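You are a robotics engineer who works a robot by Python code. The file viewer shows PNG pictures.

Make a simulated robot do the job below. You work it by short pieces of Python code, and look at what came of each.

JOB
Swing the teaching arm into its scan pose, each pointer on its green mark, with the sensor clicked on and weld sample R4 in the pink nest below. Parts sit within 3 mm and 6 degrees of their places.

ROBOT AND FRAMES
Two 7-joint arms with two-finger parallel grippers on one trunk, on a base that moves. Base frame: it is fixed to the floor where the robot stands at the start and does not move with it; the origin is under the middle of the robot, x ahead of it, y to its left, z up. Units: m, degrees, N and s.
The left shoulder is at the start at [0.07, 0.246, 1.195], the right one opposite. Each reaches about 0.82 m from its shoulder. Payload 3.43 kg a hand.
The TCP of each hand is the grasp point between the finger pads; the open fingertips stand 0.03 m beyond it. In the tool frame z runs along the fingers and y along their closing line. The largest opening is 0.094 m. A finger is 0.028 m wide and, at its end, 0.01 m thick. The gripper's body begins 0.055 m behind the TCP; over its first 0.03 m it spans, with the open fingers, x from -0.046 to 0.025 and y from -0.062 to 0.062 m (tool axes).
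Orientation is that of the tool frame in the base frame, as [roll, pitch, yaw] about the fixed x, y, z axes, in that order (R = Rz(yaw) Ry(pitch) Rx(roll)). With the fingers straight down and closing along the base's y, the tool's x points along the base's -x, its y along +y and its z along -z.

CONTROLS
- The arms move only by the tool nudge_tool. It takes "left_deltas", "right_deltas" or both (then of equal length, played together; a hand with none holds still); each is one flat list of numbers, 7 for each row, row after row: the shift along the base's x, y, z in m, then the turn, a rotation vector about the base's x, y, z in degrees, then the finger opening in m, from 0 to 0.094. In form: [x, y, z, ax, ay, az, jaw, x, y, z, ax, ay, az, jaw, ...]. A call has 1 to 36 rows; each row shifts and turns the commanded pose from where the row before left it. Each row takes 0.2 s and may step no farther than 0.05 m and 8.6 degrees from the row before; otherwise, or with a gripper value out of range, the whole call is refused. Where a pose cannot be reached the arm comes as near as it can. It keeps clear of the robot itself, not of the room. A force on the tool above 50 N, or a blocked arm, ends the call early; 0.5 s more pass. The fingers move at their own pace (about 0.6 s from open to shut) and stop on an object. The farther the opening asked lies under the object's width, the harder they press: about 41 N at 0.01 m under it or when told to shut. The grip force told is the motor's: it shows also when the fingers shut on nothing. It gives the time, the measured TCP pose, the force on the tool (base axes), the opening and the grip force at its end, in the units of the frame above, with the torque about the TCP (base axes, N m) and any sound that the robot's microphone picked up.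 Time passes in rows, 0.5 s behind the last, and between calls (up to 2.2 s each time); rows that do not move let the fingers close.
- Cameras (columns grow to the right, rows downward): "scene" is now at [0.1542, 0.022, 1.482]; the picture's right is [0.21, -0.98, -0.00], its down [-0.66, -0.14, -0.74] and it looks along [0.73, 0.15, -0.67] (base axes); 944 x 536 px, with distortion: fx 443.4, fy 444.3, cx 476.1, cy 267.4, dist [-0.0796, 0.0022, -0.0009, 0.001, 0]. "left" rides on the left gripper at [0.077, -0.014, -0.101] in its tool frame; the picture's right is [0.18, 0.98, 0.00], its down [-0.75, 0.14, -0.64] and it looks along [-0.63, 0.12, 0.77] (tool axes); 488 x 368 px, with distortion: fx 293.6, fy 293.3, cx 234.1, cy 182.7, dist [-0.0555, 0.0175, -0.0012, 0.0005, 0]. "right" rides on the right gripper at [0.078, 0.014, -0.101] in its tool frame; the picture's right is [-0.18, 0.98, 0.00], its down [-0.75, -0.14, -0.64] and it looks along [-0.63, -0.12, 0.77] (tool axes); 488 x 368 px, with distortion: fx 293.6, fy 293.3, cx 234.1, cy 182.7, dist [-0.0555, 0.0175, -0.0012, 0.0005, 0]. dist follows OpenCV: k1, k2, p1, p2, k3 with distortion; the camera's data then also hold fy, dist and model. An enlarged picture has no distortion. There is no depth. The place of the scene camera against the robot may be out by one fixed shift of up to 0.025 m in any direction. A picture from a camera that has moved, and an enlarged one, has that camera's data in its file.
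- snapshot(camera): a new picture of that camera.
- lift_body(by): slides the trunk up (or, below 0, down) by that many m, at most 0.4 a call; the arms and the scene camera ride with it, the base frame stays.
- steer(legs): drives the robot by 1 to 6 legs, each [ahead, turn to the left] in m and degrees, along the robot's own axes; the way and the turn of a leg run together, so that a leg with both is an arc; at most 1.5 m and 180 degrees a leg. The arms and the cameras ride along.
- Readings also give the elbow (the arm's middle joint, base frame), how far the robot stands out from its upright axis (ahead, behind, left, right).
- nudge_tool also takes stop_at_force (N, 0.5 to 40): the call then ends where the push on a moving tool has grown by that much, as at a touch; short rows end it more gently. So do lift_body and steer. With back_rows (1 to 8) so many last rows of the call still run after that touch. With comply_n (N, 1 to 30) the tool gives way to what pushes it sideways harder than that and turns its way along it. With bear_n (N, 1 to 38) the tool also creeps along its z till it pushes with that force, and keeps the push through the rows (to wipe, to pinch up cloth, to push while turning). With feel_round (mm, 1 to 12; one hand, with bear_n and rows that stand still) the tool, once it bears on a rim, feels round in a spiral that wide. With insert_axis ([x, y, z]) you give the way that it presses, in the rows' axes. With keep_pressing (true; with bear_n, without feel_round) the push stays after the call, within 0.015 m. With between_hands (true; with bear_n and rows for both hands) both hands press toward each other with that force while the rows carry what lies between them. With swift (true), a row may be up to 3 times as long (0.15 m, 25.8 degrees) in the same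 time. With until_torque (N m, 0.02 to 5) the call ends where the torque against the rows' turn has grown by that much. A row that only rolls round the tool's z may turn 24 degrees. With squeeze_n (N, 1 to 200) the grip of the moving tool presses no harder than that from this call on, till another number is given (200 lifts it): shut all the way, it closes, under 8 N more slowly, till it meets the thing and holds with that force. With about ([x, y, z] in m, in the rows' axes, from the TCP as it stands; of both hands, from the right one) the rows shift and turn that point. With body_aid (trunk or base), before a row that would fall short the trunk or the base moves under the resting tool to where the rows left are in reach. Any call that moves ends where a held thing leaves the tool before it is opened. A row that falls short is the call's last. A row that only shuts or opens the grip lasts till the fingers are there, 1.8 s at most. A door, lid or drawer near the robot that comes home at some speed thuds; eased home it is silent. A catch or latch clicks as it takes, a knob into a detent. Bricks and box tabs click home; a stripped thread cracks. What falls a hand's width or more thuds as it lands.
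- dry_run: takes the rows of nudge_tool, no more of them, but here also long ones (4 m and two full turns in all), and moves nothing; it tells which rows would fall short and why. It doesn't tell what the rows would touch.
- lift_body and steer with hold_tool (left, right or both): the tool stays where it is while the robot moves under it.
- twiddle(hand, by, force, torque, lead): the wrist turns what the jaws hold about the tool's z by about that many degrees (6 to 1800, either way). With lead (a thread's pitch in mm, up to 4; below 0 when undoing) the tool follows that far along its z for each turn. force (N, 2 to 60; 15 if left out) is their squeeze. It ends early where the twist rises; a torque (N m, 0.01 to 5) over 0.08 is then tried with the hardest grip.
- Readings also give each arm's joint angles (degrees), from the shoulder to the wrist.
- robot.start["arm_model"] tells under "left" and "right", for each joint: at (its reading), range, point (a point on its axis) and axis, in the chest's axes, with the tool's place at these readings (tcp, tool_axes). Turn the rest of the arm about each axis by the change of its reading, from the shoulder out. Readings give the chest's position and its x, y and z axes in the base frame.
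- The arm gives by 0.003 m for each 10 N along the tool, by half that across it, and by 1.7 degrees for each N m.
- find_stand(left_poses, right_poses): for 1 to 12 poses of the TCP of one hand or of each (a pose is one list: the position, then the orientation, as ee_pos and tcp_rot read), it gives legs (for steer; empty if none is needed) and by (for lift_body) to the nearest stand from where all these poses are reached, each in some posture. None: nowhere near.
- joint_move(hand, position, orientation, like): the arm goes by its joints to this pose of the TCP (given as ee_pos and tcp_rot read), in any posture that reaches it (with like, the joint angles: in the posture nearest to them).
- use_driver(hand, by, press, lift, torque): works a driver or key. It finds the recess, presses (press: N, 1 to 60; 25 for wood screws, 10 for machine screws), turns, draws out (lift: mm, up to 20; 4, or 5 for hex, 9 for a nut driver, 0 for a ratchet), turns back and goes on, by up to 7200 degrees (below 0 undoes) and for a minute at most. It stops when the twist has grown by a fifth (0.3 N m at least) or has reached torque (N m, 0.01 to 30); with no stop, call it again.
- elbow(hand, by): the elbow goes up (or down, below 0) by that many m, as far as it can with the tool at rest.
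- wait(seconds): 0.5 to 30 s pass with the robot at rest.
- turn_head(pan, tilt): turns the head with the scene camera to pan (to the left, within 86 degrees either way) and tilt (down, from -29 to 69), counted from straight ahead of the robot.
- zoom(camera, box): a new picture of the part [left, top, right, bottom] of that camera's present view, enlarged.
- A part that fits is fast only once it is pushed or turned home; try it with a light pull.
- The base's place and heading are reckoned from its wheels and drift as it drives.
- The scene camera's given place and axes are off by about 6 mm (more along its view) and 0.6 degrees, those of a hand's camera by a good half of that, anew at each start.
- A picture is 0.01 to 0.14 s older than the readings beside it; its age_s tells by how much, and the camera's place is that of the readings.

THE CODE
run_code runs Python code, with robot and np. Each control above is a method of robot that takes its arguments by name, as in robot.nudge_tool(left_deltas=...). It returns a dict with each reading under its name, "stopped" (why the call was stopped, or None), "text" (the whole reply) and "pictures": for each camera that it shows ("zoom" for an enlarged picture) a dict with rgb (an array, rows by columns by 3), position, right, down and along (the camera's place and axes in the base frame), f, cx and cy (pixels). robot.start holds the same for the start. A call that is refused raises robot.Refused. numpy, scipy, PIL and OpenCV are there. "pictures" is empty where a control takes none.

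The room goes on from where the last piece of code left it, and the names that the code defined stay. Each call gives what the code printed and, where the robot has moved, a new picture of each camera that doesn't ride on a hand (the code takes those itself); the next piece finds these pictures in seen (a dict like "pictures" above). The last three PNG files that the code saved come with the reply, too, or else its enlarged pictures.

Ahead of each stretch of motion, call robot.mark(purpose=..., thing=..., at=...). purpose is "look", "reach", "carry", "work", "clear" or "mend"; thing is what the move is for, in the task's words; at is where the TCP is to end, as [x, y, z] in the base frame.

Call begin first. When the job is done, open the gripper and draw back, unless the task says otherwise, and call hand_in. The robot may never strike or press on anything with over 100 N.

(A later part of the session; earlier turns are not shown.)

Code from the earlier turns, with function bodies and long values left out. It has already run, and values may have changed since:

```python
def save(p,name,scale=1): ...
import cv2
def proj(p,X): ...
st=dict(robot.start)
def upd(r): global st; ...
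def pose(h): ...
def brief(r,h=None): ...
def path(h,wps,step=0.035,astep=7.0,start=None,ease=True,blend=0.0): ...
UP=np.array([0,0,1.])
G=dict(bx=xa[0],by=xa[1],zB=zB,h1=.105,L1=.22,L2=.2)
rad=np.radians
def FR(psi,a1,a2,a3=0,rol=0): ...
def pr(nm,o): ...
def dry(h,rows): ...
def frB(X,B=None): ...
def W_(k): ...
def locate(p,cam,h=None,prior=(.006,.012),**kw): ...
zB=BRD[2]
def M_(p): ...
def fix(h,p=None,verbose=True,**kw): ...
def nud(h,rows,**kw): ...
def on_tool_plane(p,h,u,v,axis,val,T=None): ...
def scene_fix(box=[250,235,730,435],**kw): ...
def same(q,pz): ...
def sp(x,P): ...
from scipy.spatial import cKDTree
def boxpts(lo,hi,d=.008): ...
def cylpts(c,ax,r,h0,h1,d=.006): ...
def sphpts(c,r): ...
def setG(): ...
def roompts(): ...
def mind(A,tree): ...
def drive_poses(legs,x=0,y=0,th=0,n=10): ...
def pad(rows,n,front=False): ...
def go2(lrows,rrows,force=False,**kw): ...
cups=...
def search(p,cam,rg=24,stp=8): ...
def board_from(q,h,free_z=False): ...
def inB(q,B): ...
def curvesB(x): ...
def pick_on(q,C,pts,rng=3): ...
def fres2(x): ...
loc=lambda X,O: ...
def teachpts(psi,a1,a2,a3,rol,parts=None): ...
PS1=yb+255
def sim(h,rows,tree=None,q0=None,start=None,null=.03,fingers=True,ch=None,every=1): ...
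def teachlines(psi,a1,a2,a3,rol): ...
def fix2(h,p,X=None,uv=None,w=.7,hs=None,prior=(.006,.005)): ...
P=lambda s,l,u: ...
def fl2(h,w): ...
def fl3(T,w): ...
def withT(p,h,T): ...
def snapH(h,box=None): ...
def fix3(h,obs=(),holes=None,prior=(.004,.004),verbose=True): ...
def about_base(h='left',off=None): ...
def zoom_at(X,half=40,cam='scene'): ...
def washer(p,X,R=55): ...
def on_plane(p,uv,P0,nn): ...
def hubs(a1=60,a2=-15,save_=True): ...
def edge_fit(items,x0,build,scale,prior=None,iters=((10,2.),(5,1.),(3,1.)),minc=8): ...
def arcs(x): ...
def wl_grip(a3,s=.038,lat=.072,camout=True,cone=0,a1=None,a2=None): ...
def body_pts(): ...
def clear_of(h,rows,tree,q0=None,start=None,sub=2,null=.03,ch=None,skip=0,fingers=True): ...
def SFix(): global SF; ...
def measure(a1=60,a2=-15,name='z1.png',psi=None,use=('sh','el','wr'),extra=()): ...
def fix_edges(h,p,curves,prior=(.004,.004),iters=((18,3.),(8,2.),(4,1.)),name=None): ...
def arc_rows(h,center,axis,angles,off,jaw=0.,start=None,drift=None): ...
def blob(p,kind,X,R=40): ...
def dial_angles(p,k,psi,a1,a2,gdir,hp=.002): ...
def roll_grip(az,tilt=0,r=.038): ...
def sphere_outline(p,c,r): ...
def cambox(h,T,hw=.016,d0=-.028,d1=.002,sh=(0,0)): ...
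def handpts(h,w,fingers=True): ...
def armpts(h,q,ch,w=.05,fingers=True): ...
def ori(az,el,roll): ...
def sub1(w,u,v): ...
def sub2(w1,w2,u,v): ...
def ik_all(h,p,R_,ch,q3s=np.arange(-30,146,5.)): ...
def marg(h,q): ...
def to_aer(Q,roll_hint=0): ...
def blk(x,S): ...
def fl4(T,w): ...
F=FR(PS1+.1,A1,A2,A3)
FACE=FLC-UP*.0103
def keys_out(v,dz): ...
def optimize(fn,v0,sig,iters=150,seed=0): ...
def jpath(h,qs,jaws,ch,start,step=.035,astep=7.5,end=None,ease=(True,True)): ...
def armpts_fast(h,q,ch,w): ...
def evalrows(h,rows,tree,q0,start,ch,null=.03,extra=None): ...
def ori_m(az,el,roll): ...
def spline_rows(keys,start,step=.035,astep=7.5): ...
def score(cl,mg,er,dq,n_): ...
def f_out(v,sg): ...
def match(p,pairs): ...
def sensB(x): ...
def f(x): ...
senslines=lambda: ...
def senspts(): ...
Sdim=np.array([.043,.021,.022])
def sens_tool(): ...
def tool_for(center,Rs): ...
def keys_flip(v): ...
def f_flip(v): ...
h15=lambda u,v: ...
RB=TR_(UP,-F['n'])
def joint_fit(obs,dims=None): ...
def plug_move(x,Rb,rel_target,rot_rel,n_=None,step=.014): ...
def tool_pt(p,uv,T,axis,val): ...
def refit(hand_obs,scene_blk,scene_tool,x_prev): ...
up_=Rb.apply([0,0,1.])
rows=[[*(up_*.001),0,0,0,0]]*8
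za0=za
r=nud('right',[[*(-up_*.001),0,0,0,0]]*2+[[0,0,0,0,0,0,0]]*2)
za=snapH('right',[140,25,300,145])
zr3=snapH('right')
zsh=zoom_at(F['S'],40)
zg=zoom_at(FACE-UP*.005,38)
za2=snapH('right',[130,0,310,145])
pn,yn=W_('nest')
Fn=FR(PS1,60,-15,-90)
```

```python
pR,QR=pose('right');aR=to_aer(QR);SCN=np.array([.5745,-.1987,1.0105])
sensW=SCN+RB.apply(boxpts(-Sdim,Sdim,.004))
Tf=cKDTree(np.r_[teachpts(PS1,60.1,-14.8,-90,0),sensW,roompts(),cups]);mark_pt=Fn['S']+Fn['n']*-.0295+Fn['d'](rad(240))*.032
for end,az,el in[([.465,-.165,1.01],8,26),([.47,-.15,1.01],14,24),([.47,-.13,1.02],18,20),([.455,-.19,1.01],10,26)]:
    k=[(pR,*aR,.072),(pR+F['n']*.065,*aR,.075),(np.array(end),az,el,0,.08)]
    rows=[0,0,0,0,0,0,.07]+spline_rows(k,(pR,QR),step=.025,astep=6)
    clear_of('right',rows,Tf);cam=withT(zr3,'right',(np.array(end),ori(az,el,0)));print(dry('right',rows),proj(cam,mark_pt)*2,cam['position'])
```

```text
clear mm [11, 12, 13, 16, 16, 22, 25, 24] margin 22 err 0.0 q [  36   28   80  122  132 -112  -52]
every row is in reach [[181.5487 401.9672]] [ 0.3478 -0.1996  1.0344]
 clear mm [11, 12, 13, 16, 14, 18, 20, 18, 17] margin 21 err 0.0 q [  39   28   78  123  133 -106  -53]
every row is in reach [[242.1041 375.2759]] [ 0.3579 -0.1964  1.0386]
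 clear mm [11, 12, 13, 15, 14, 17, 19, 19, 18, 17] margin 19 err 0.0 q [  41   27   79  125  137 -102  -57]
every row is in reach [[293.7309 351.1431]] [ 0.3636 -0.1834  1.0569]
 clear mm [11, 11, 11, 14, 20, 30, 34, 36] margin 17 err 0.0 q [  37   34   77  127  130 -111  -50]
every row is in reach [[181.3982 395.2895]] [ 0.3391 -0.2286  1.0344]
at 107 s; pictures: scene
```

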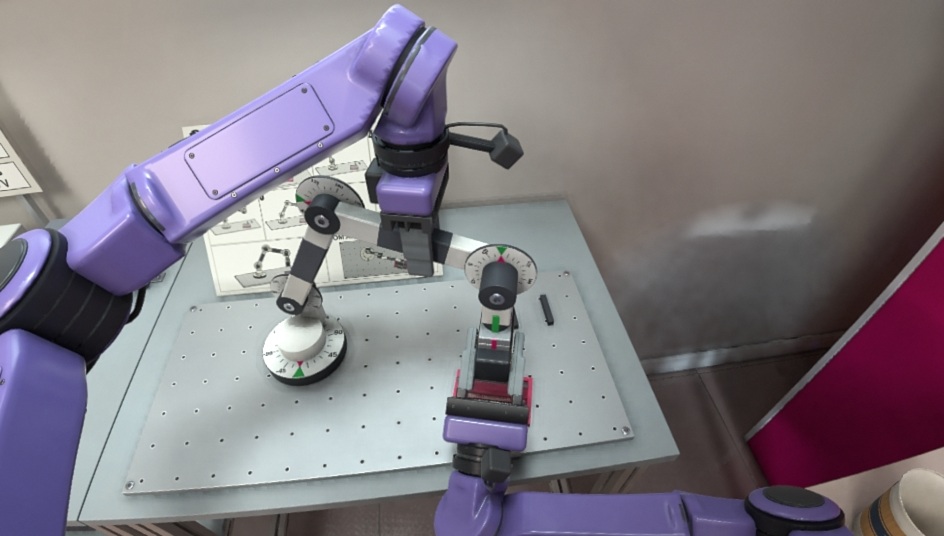

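```python
end,az,el=[.452,-.16,1.005],1,27
k=[(pR,*aR,.07),(pR+F['n']*.068,*aR,.07),(np.array(end),az,el,0,.07)]
rows=[0,0,0,0,0,0,.07]+spline_rows(k,(pR,QR),step=.025,astep=6)
clear_of('right',rows,Tf);cam=withT(zr3,'right',(np.array(end),ori(az,el,0)));t=dry('right',rows);print(t,proj(cam,mark_pt)*2)
if 'short' not in t:
    robot.mark(purpose='clear',thing='sensor',at=end)
    r=nud('right',rows);print(st['left_contact_force'],st['left_ee_pos'])
    zr3=snapH('right');save(zr3,'z1.png',2);u,v=proj(zr3,mark_pt)[0]
    zsh=snapH('right',[max(0,int(u-45)),int(v-48),int(u+45),int(v+20)]);save(zsh,'z2.png',2)
```

```text
clear mm [11, 11, 11, 14, 15, 29, 40] margin 25 err 0.0 q [  31   23   81  118  131 -119  -53]
every row is in reach [[134.4911 413.7164]]
stopped: None t 109.5
right pos [0.4511, -0.1626, 1.0026] rot [-0.4, -63.1, -178.9] F [-0.1, -0.4, 0.1] T [0.01, -0.04, 0.01] w 0.07 g 0.0 q [33.3, 22.8, 79.4, 117.6, 134.1, -122.8, -51.0] elb [0.3311, -0.4936, 0.9489]
[-0.4, -0.3, -0.7] [0.6184, -0.1156, 1.1374]
at 110 s; pictures: scene, z1.png, z2.png
```

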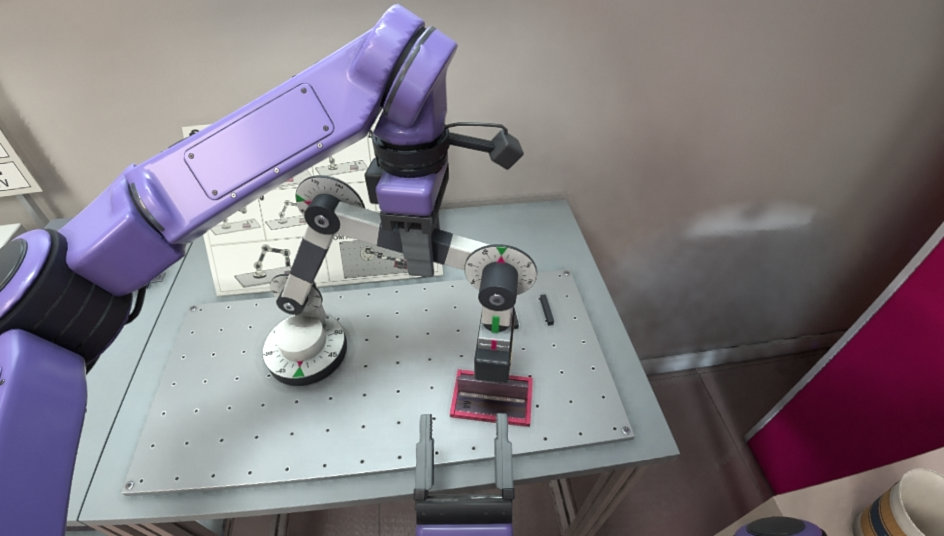

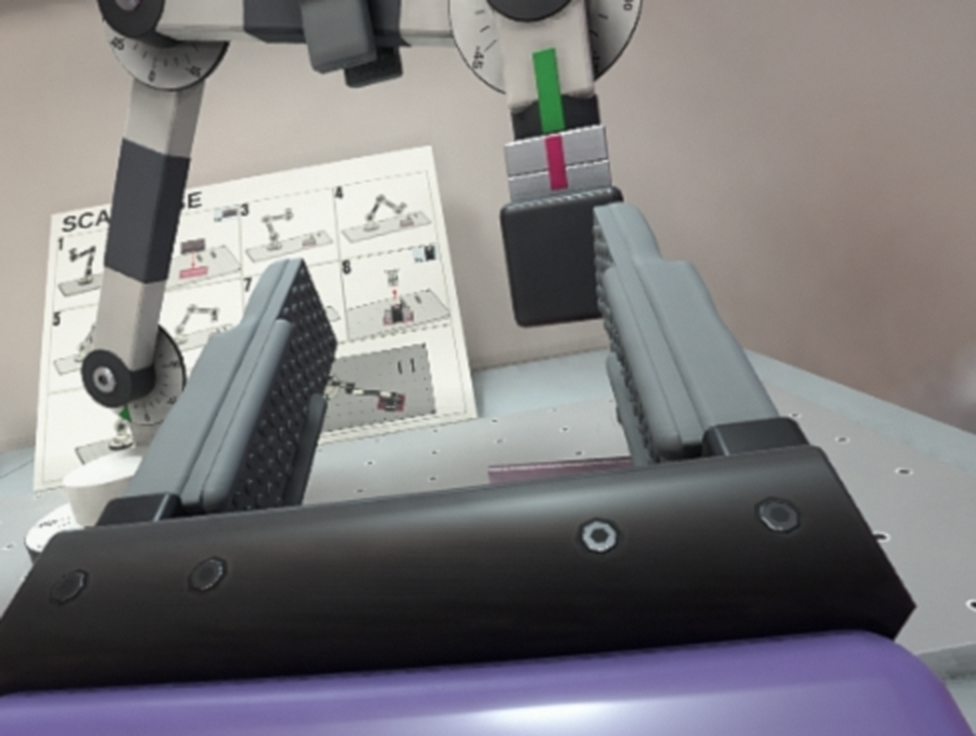

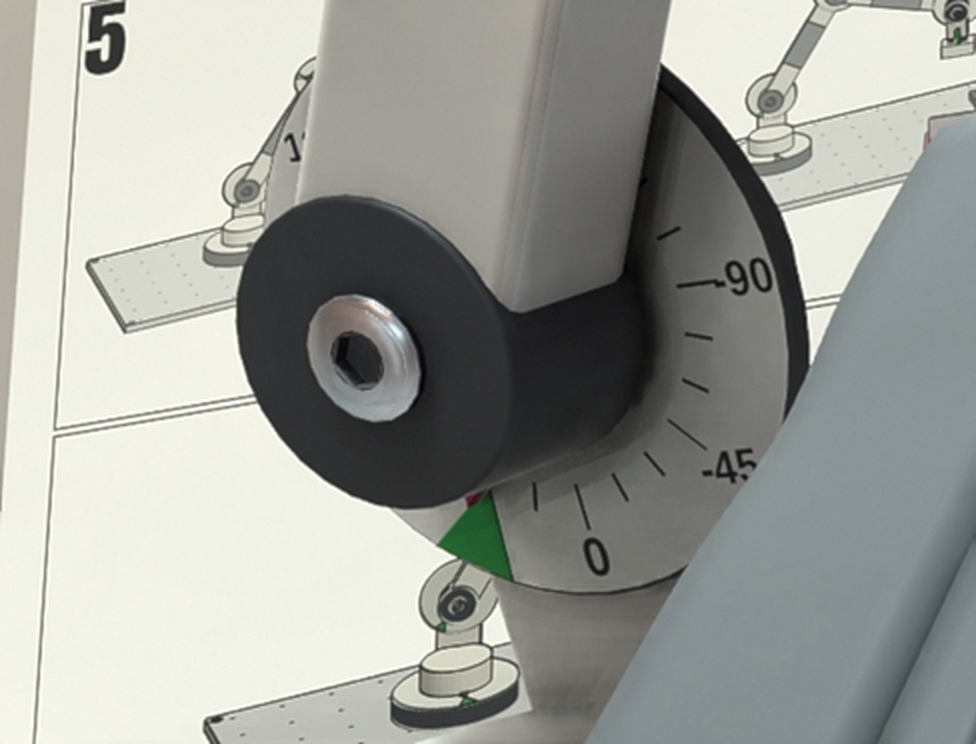

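```python
p,Q=pose('left');endL=np.array([.47,.04,1.22])
rows=[0,0,0,0,0,0,.06]+path('left',[(p+[0,0,.06],Q,.06),(p+[-.06,.04,.08],Q,.07),(endL,Q,.08)],step=.03,start=(p,Q,.06))
clear_of('left',rows,Tf);t=dry('left',rows);print(t)
if 'short' not in t:
    robot.mark(purpose='clear',thing='teaching arm forearm',at=list(endL))
    r=nud('left',rows);r=upd(robot.wait(seconds=2));brief(r)
    SF=scene_fix([115,240,660,500])
    zw=zoom_at(Fn['W']-UP*.035,62);ze=zoom_at(Fn['El'],45);zb1=zoom_at(np.array([G['bx'],G['by'],zB+.04]),55)
    save(zw,'z1.png',1.3);save(ze,'z2.png');save(zb1,'z3.png')
```

```text
clear mm [16, 16, 17, 16, 15, 19, 22, 31, 41, 59, 78, 92] margin 16 err 0.0 q [117  58 103 119  62 148 -88]
every row is in reach
stopped: None t 112.7
left pos [0.469, 0.0403, 1.22] rot [-180.0, 0.1, -97.6] F [-0.9, 0.0, 0.1] T [0.01, -0.01, 0.0] w 0.0793 g 0.0 q [119.0, 58.5, 100.5, 119.1, 63.6, 146.2, -87.5] elb [0.3335, 0.3149, 1.2714]
stopped: None t 114.7
left pos [0.4693, 0.0404, 1.2198] rot [179.9, 0.1, -97.5] F [0.1, -0.8, -0.8] T [-0.02, -0.05, 0.0] w 0.0793 g 0.1 q [119.0, 58.4, 100.4, 119.0, 63.5, 146.3, -87.6] elb [0.3335, 0.3149, 1.2714]
right pos [0.4511, -0.1625, 1.0027] rot [-0.5, -62.9, -178.7] F [0.0, 0.0, -1.1] T [-0.02, -0.01, 0.03] w 0.07 g 0.0 q [33.5, 22.8, 79.4, 117.8, 134.1, -122.7, -51.0] elb [0.3303, -0.4964, 0.9478]
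scene fix n 67 rms 0.07 [ 0.0014 -0.0018  0.0021] [-0.02 -0.01 -0.  ]
at 115 s; pictures: scene, z1.png, z2.png, z3.png
```

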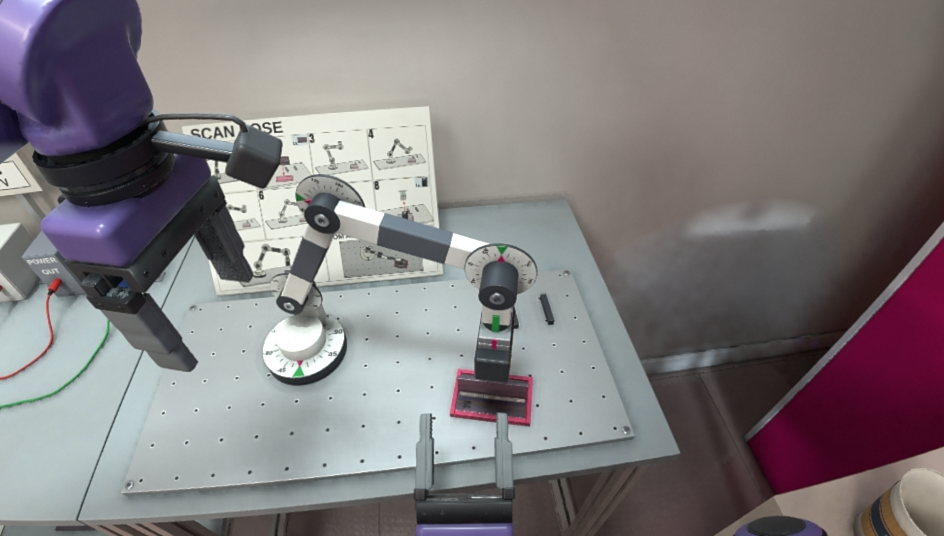

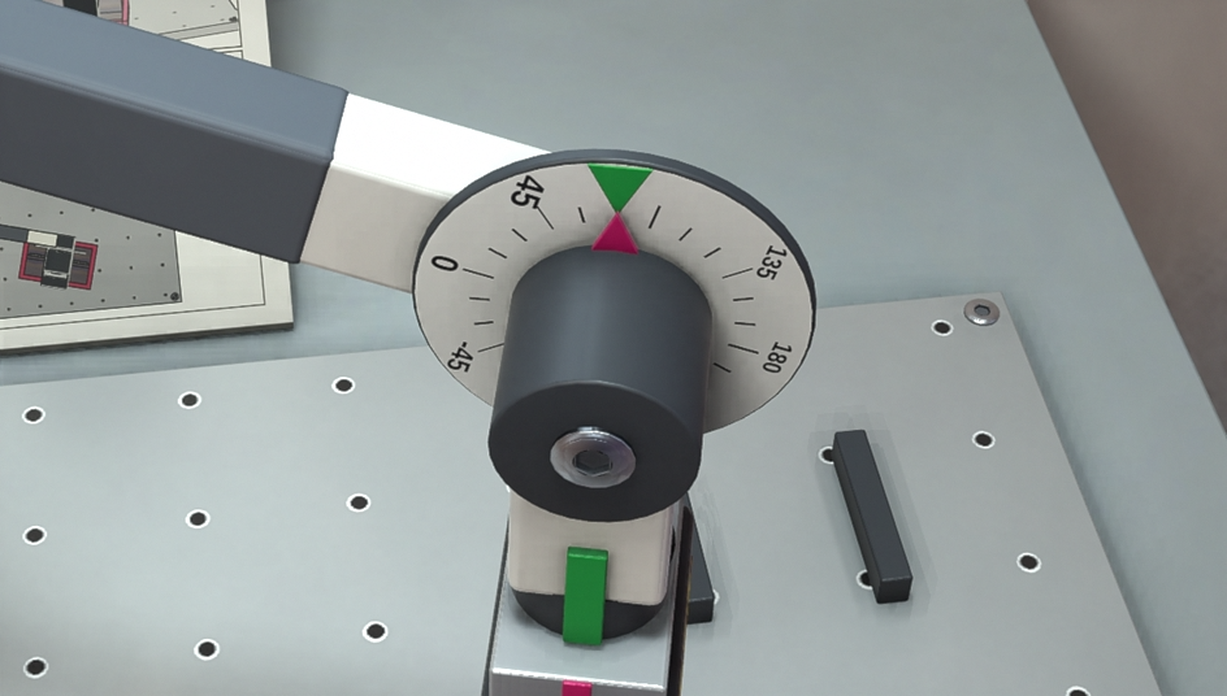

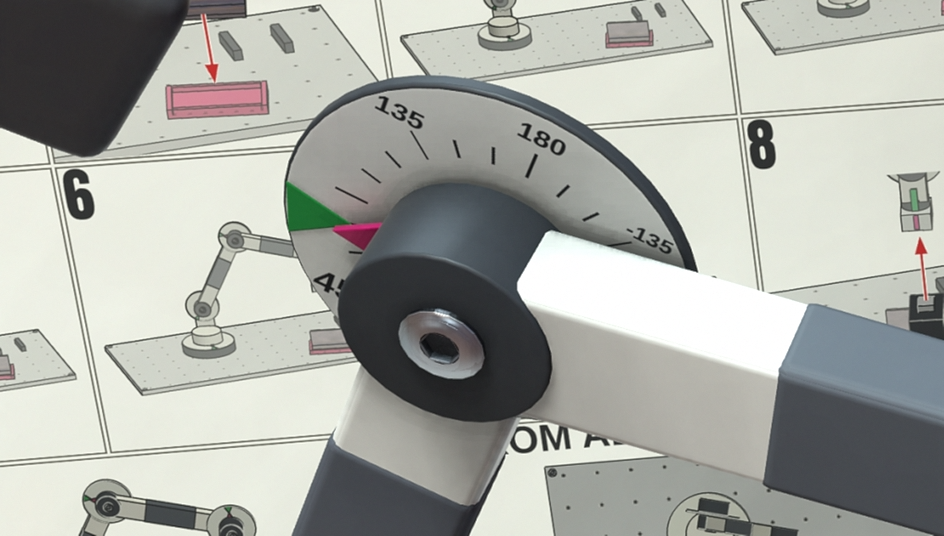

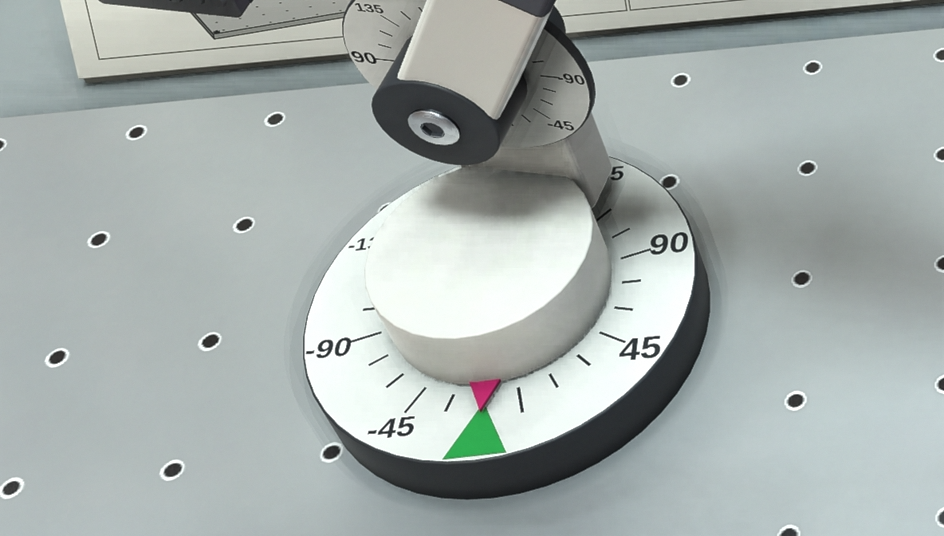

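```python
r = robot.snapshot(camera="scene")
from PIL import Image
p = r["pictures"]["scene"]
Image.fromarray(np.asarray(p["rgb"]).astype(np.uint8)).resize((1888,1072), Image.LANCZOS).save("final_scene.png")
print(r["text"][:800])
```

```text
taken
at 115 s; pictures: final_scene.png
```

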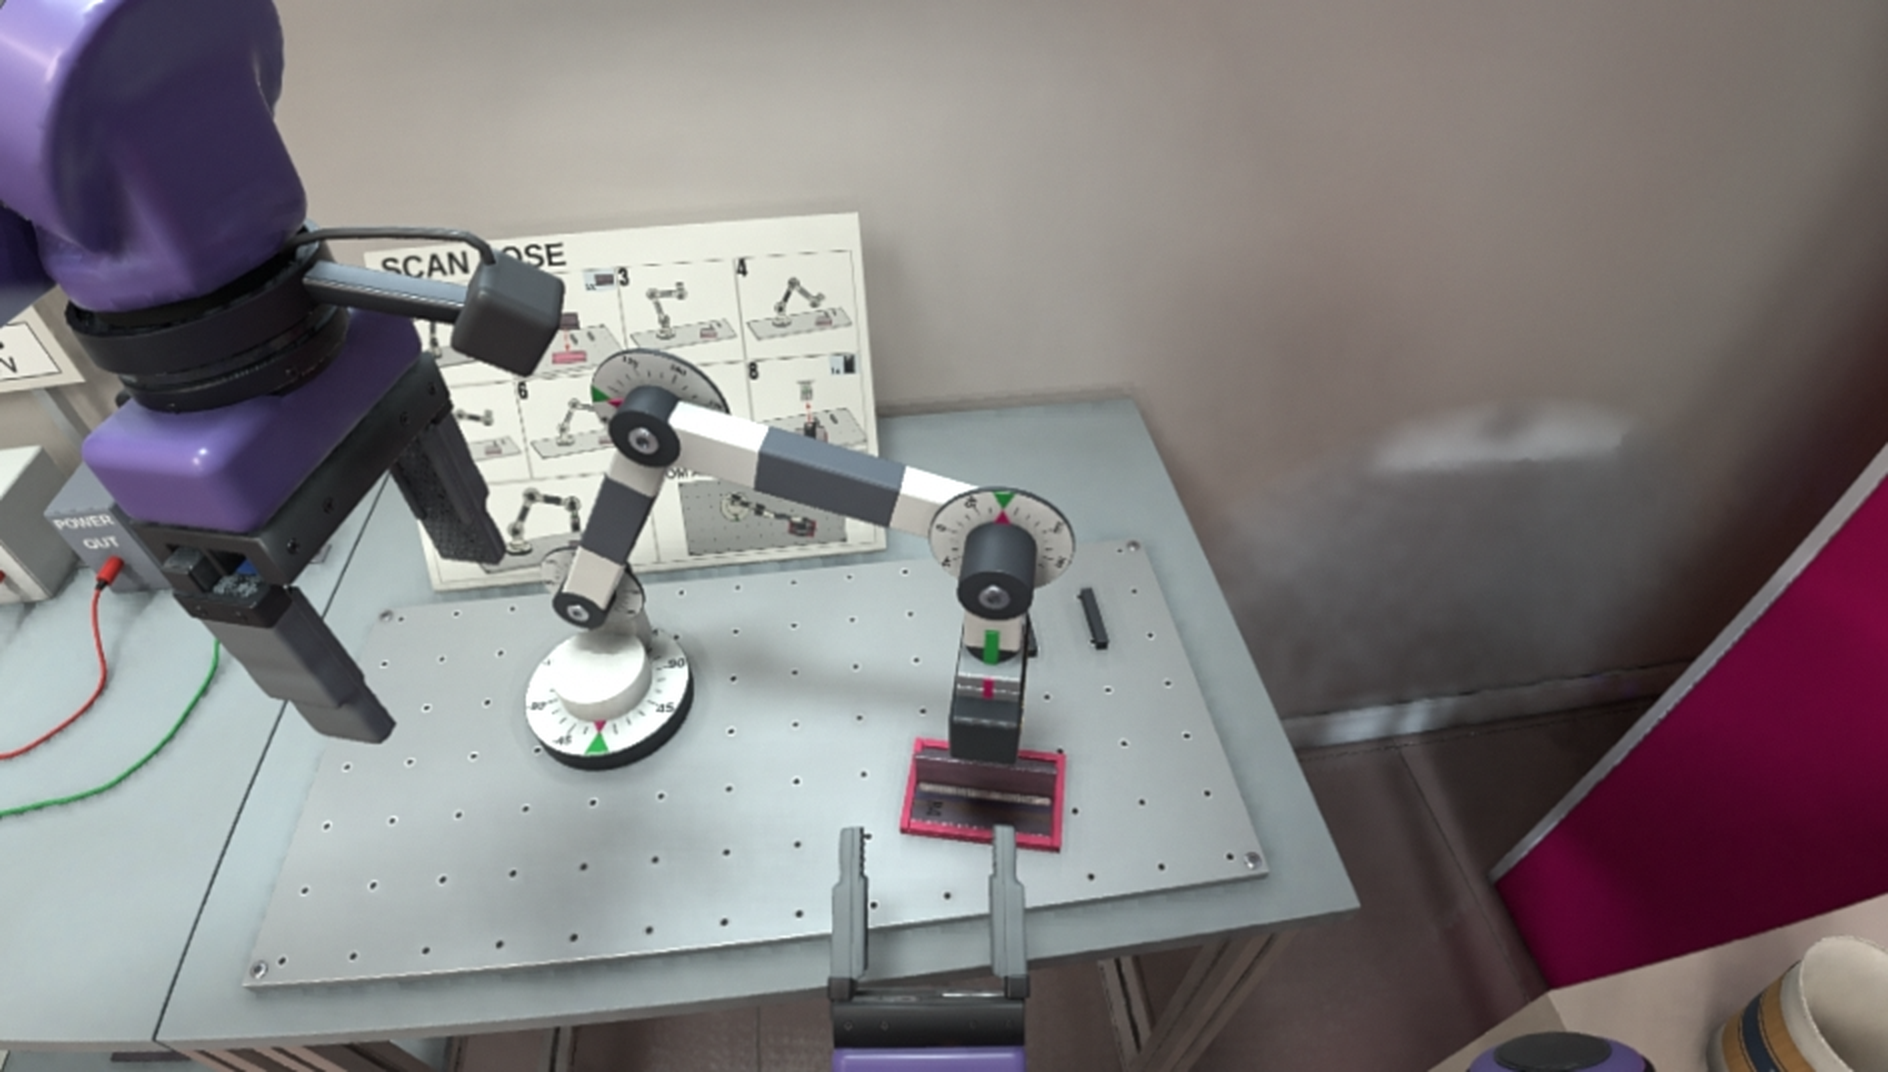

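Request:
hand_in()

```text
Handed in.
```

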